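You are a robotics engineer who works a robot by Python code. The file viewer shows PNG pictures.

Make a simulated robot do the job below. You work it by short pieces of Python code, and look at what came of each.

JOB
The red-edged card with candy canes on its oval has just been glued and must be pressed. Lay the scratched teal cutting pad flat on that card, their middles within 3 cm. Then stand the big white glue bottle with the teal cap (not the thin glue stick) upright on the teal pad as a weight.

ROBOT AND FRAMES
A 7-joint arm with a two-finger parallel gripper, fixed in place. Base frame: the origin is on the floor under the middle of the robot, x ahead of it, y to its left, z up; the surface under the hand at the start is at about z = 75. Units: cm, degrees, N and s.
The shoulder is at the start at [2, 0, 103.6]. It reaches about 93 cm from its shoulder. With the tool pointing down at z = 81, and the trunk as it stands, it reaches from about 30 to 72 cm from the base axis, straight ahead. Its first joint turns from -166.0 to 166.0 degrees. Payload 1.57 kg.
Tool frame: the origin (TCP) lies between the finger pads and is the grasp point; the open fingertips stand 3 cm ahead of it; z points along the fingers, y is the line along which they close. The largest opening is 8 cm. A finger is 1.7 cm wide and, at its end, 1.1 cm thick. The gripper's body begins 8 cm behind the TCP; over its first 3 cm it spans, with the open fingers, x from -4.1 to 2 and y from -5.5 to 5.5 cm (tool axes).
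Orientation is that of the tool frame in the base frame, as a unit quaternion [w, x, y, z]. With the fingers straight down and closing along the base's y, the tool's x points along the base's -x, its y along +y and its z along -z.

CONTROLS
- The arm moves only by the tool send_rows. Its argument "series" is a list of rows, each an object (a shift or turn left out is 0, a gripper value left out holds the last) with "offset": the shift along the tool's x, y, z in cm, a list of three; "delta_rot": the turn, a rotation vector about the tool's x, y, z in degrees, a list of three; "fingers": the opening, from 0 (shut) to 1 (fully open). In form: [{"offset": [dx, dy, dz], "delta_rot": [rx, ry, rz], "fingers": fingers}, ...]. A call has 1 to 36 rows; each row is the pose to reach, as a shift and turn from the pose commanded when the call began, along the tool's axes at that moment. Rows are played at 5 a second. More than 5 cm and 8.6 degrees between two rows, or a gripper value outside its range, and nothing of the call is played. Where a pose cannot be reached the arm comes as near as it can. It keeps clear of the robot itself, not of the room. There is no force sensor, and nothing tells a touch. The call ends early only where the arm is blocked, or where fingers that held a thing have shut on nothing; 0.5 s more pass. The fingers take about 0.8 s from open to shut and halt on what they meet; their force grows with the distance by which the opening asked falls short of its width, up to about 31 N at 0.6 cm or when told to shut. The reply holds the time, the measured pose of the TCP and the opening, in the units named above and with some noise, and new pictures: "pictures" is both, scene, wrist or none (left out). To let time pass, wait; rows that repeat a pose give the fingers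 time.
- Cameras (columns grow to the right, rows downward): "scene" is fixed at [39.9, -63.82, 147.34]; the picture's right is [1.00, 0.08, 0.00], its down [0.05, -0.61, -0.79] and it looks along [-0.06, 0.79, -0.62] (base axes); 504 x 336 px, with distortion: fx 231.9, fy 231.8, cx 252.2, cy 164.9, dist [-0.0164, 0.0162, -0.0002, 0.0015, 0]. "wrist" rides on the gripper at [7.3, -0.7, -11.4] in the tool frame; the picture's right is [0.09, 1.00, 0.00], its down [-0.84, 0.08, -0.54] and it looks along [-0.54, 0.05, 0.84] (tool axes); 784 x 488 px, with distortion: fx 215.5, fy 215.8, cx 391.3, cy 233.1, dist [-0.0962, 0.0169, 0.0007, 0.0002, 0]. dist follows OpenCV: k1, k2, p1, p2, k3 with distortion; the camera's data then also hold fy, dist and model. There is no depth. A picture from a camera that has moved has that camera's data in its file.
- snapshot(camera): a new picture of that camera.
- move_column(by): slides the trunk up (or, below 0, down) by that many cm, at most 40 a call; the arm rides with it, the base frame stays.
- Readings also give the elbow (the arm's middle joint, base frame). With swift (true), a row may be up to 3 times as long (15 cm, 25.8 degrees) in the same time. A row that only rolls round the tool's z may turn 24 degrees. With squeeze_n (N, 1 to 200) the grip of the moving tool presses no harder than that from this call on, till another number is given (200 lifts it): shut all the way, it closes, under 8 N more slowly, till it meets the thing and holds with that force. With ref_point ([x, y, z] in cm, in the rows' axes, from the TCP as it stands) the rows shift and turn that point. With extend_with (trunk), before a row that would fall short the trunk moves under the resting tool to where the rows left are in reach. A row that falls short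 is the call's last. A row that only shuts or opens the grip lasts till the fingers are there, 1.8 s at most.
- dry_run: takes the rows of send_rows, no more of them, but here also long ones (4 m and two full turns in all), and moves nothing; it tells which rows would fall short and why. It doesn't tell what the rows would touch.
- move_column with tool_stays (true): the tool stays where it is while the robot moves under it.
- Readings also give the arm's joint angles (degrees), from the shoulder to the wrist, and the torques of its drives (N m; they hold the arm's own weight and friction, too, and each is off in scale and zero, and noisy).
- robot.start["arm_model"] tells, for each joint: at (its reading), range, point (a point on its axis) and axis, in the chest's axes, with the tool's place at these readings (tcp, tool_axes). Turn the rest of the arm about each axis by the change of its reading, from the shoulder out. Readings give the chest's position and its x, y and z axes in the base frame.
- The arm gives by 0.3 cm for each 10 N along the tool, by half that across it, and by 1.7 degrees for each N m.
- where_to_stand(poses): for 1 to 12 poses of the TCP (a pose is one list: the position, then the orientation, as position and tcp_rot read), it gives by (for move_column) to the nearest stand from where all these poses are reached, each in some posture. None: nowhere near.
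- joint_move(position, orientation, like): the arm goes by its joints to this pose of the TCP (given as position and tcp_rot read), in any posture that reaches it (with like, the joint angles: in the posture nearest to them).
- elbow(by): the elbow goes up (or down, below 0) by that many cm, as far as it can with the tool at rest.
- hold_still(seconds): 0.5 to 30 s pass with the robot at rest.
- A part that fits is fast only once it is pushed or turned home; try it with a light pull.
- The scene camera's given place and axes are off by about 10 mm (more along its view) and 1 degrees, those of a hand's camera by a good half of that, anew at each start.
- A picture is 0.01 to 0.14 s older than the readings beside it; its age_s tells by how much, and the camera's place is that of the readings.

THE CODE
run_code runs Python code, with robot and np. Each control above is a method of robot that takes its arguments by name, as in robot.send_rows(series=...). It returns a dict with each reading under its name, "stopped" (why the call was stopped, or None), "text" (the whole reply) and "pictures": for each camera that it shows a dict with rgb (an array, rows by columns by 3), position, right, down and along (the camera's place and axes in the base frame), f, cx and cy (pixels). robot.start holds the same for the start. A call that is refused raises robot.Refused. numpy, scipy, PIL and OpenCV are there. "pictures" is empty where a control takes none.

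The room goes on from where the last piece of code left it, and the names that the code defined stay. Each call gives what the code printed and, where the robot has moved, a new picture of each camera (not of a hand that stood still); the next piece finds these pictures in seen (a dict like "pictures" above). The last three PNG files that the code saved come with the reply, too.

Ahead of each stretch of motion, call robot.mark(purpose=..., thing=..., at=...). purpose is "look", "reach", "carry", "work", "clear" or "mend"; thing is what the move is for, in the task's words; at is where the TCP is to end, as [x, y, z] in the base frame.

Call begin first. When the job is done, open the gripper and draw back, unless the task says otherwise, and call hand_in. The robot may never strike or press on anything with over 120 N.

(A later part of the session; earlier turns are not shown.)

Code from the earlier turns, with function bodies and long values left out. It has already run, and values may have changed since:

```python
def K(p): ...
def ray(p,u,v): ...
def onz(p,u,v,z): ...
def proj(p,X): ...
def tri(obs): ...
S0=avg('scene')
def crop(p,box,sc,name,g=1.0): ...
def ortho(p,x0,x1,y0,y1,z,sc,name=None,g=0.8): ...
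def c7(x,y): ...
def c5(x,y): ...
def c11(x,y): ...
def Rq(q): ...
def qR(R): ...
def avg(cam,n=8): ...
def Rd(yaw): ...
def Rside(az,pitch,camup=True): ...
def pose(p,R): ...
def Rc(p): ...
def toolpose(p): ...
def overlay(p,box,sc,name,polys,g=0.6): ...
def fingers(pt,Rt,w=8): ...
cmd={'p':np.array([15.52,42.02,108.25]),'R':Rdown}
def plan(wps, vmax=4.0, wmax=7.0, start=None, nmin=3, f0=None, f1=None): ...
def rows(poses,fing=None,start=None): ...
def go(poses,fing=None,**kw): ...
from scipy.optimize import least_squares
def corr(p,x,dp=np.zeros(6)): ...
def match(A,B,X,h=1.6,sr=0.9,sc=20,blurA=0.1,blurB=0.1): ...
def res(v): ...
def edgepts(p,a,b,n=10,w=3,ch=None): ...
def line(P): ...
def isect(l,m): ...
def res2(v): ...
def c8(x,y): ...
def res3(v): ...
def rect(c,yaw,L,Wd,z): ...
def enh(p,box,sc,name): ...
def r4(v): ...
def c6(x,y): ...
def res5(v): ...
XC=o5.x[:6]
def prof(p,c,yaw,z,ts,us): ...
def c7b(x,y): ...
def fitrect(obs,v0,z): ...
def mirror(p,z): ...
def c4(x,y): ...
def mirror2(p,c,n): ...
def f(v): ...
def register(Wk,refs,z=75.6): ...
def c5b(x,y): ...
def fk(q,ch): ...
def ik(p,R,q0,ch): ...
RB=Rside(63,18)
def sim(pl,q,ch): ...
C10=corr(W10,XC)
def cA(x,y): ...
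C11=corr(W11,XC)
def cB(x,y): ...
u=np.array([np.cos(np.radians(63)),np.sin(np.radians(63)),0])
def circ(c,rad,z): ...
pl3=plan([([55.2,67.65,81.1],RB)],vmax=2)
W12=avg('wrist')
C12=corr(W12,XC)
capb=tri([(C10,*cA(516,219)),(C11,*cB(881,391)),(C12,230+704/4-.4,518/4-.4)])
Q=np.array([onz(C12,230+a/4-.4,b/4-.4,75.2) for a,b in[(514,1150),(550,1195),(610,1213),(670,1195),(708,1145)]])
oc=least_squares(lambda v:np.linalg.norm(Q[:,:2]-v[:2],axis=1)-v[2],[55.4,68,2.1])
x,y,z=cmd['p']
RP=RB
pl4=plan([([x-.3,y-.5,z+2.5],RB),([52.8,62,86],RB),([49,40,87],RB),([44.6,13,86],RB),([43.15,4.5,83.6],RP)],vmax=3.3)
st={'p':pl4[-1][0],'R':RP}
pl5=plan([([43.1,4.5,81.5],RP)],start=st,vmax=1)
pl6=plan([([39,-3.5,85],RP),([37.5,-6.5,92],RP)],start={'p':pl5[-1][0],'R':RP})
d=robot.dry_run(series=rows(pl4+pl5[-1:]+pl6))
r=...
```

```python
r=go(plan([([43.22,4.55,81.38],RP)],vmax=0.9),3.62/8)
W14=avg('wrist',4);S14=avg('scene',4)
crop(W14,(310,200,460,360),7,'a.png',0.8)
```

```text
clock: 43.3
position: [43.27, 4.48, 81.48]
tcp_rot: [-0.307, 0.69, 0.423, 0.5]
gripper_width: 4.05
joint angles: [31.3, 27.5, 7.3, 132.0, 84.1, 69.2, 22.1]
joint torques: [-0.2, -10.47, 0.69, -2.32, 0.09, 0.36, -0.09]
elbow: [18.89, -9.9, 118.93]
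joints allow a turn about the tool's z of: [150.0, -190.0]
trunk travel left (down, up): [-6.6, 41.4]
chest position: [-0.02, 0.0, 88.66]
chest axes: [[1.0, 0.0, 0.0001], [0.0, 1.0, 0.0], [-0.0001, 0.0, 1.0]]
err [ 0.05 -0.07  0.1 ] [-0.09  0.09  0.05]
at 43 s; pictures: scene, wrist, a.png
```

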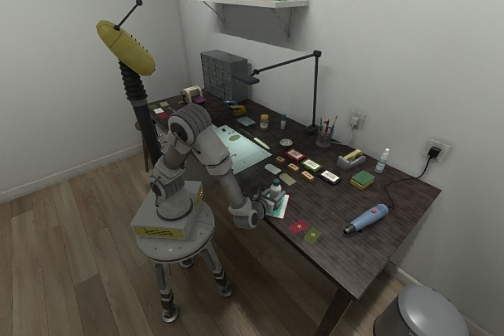

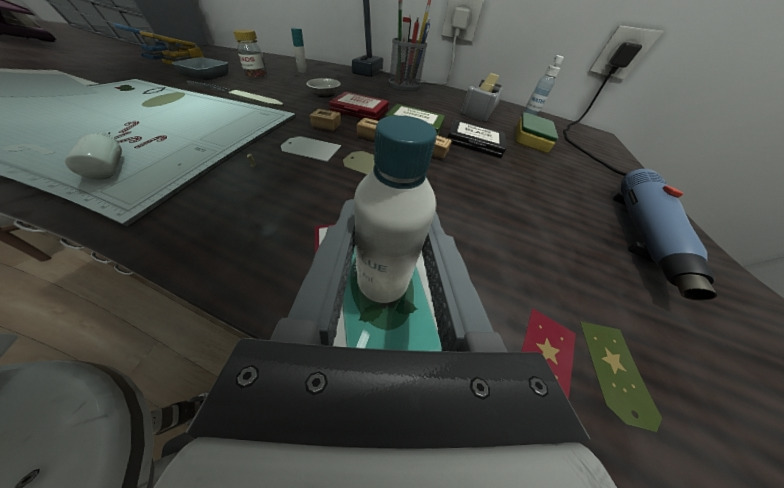

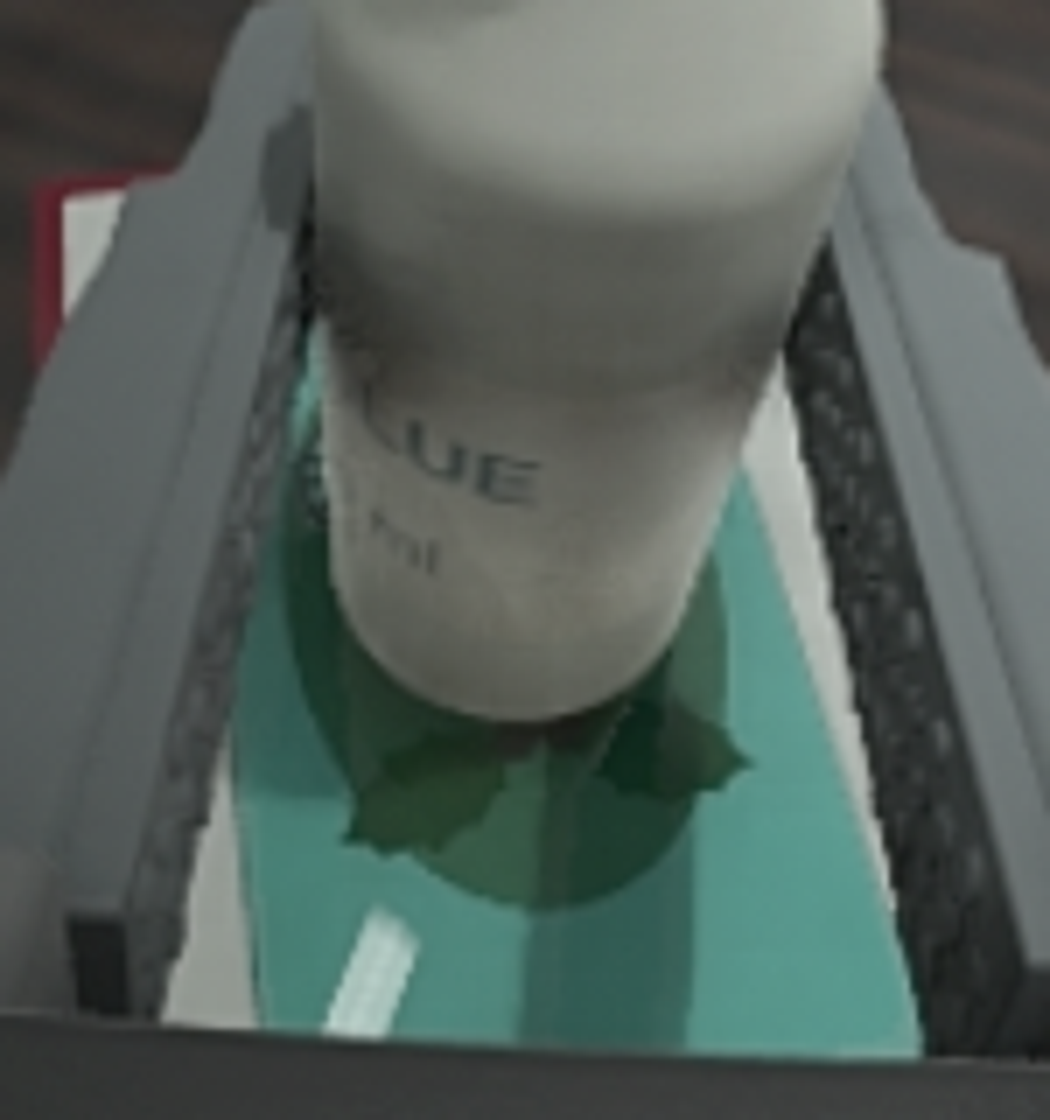

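```python
x,y,z=cmd['p'];P=cmd['p'].copy()
end=P-11*u+[0,0,7]
pl6=plan([(P-6.5*u+[0,0,2.5],RP),(end,RP)],vmax=3)
hold=[(P,RP)]
d=robot.dry_run(series=rows(hold+pl6));print(d['text'])
if 'every row' in d['text']:
    robot.mark(purpose='clear',thing='big white glue bottle with the teal cap',at=[float(v) for v in end])
    r=go(hold+pl6,1.0)
    W15=avg('wrist');S15=avg('scene')
    crop(W15,(270,60,510,310),5,'a.png',0.8);crop(S15,(160,70,400,260),5,'b.png',0.8);crop(S0,(160,70,400,260),5,'c.png',0.8)
```

```text
every row is in reach
clock: 45.9
position: [38.29, -5.56, 88.3]
tcp_rot: [-0.307, 0.69, 0.423, 0.5]
gripper_width: 7.95
joint angles: [41.8, 18.2, -0.9, 128.4, 67.3, 83.4, 32.3]
joint torques: [0.48, -10.79, 0.13, -4.47, 0.47, 0.81, -0.06]
elbow: [12.67, -9.72, 122.14]
joints allow a turn about the tool's z of: [140.0, -200.0]
trunk travel left (down, up): [-6.6, 41.4]
chest position: [-0.01, 0.0, 88.65]
chest axes: [[1.0, 0.0, 0.0001], [0.0, 1.0, 0.0], [-0.0001, 0.0, 1.0]]
err [ 0.06 -0.31 -0.08] [-0.09  0.09  0.05]
at 46 s; pictures: scene, wrist, a.png, b.png, c.png
```

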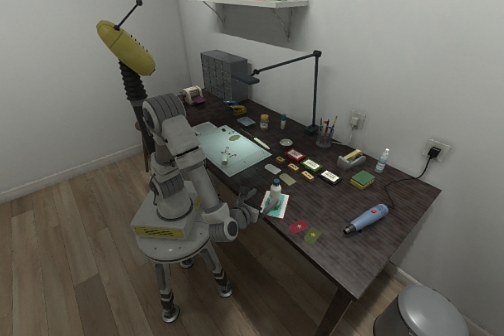

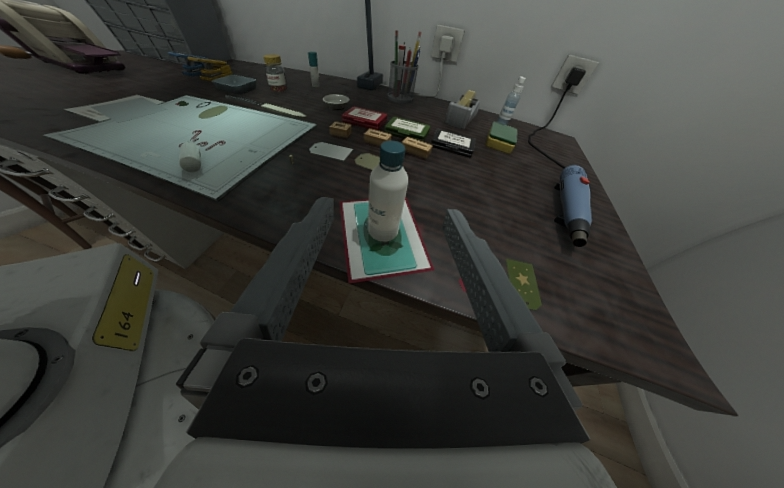

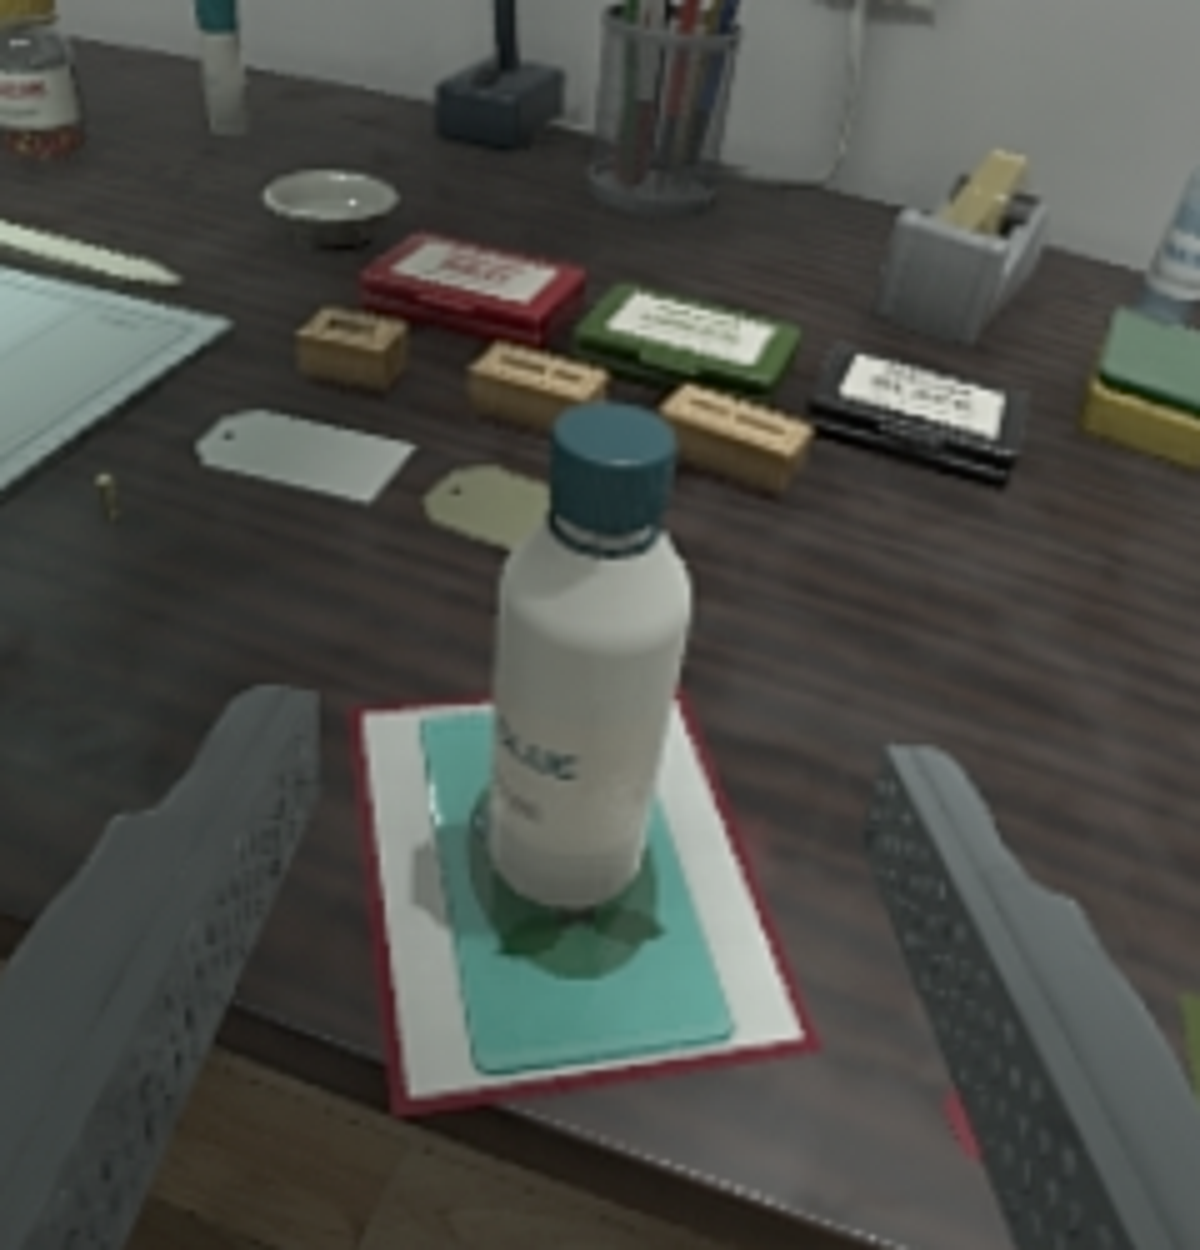

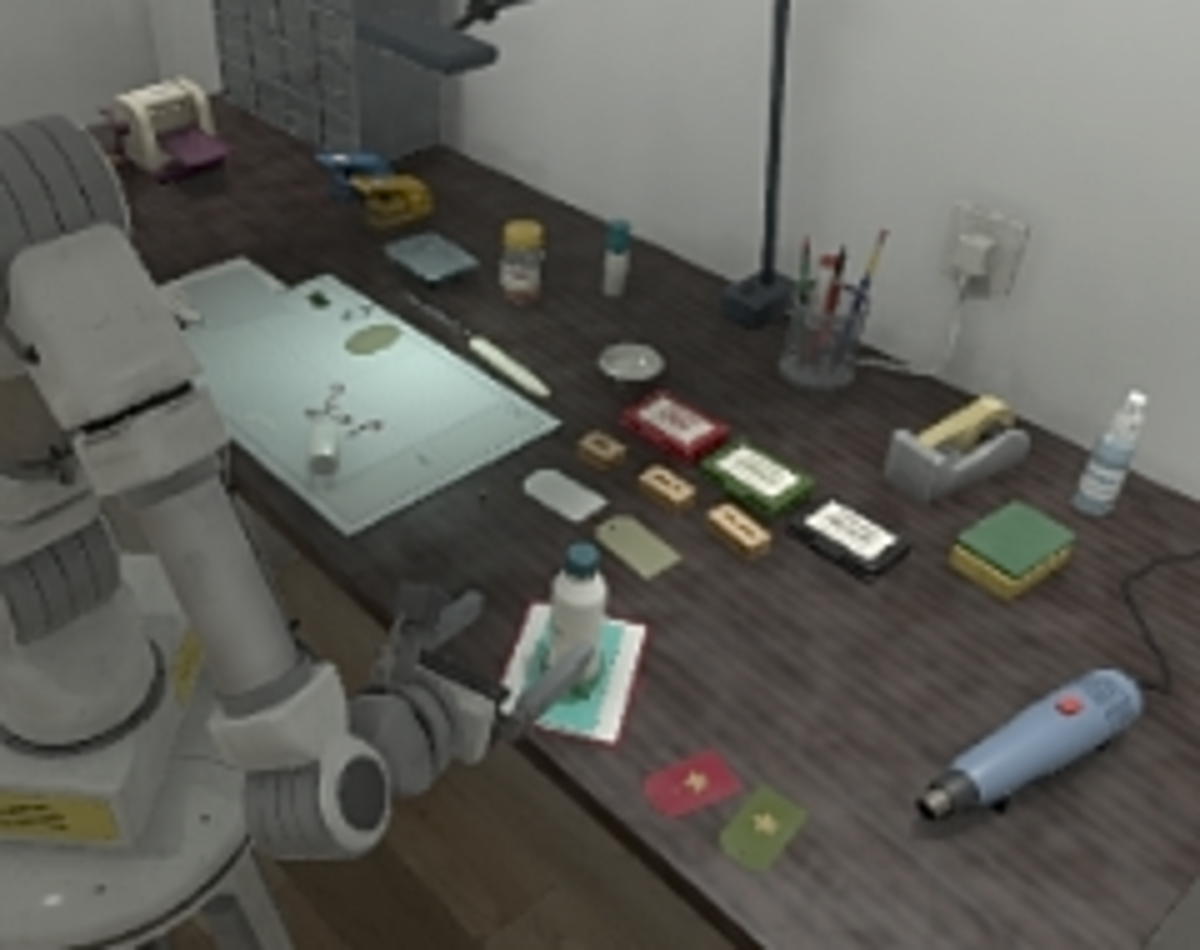

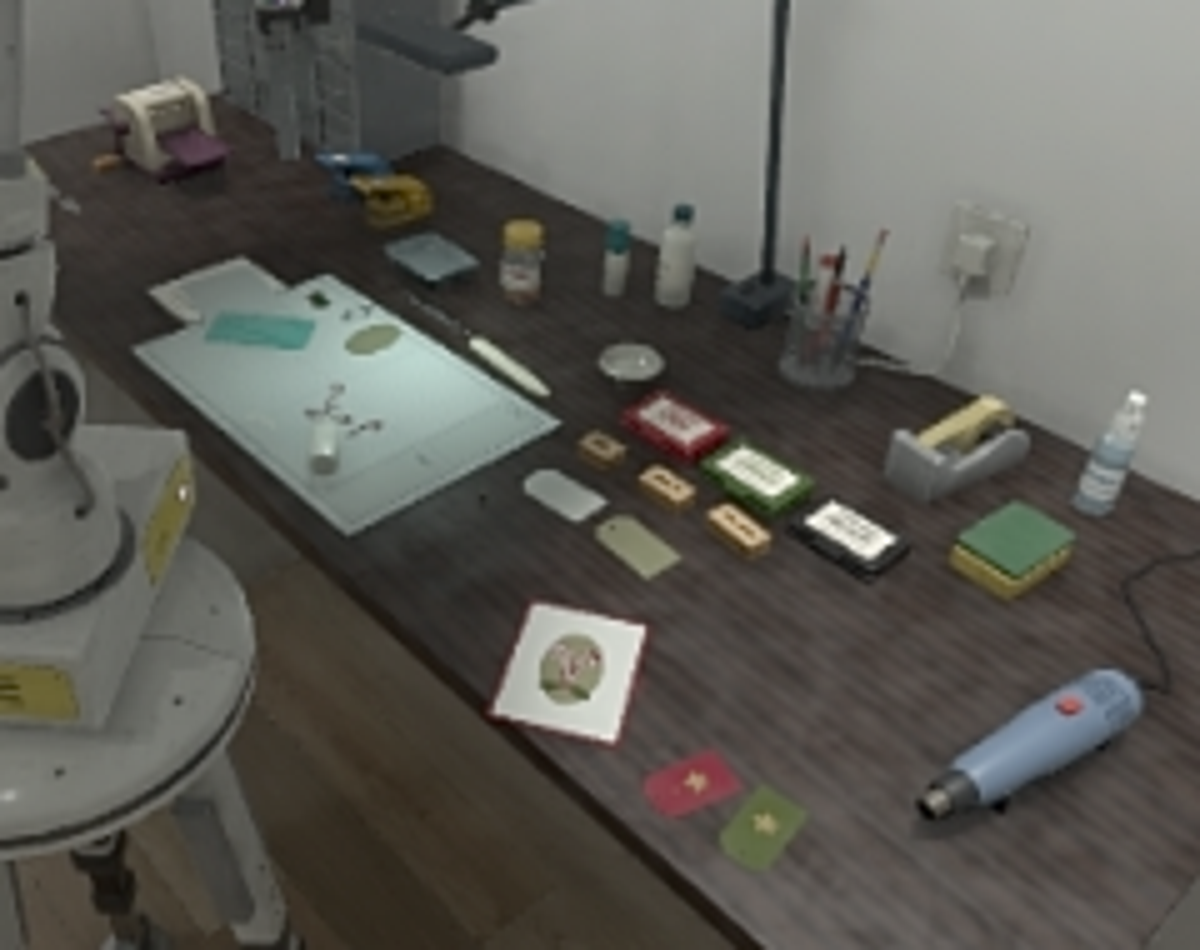

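```python
C15=corr(W15,XC)
cc=(onz(C15,*c5b(349,706),75.1)+onz(C15,*c5b(823,1050),75.1))/2
pc=(onz(C15,*c5b(417,718),75.35)+onz(C15,*c5b(739,1035),75.35))/2
print(cc,pc,np.linalg.norm((cc-pc)[:2]),onz(C15,*c5b(615,433),88.2))
```

```text
[41.73  1.55 75.1 ] [41.63  1.41 75.35] 0.16518171919727423 [41.65  1.44 88.2 ]
at 46 s; pictures: none, as the robot has not moved
```

```python
def cZ(x,y): return (270+(x+.5)/5-.5,60+(y+.5)/5-.5)
cc=(onz(C15,*cZ(349,706),75.1)+onz(C15,*cZ(823,1050),75.1))/2
pc=(onz(C15,*cZ(417,718),75.35)+onz(C15,*cZ(739,1035),75.35))/2
print(cc,pc,np.linalg.norm((cc-pc)[:2]),onz(C15,*cZ(615,433),88.2))
```

```text
[43.09  4.77 75.1 ] [42.99  4.58 75.35] 0.21431638577949888 [43.14  4.52 88.2 ]
at 46 s; pictures: none, as the robot has not moved
```

Request:
hand_in()

```text
Handed in.
```

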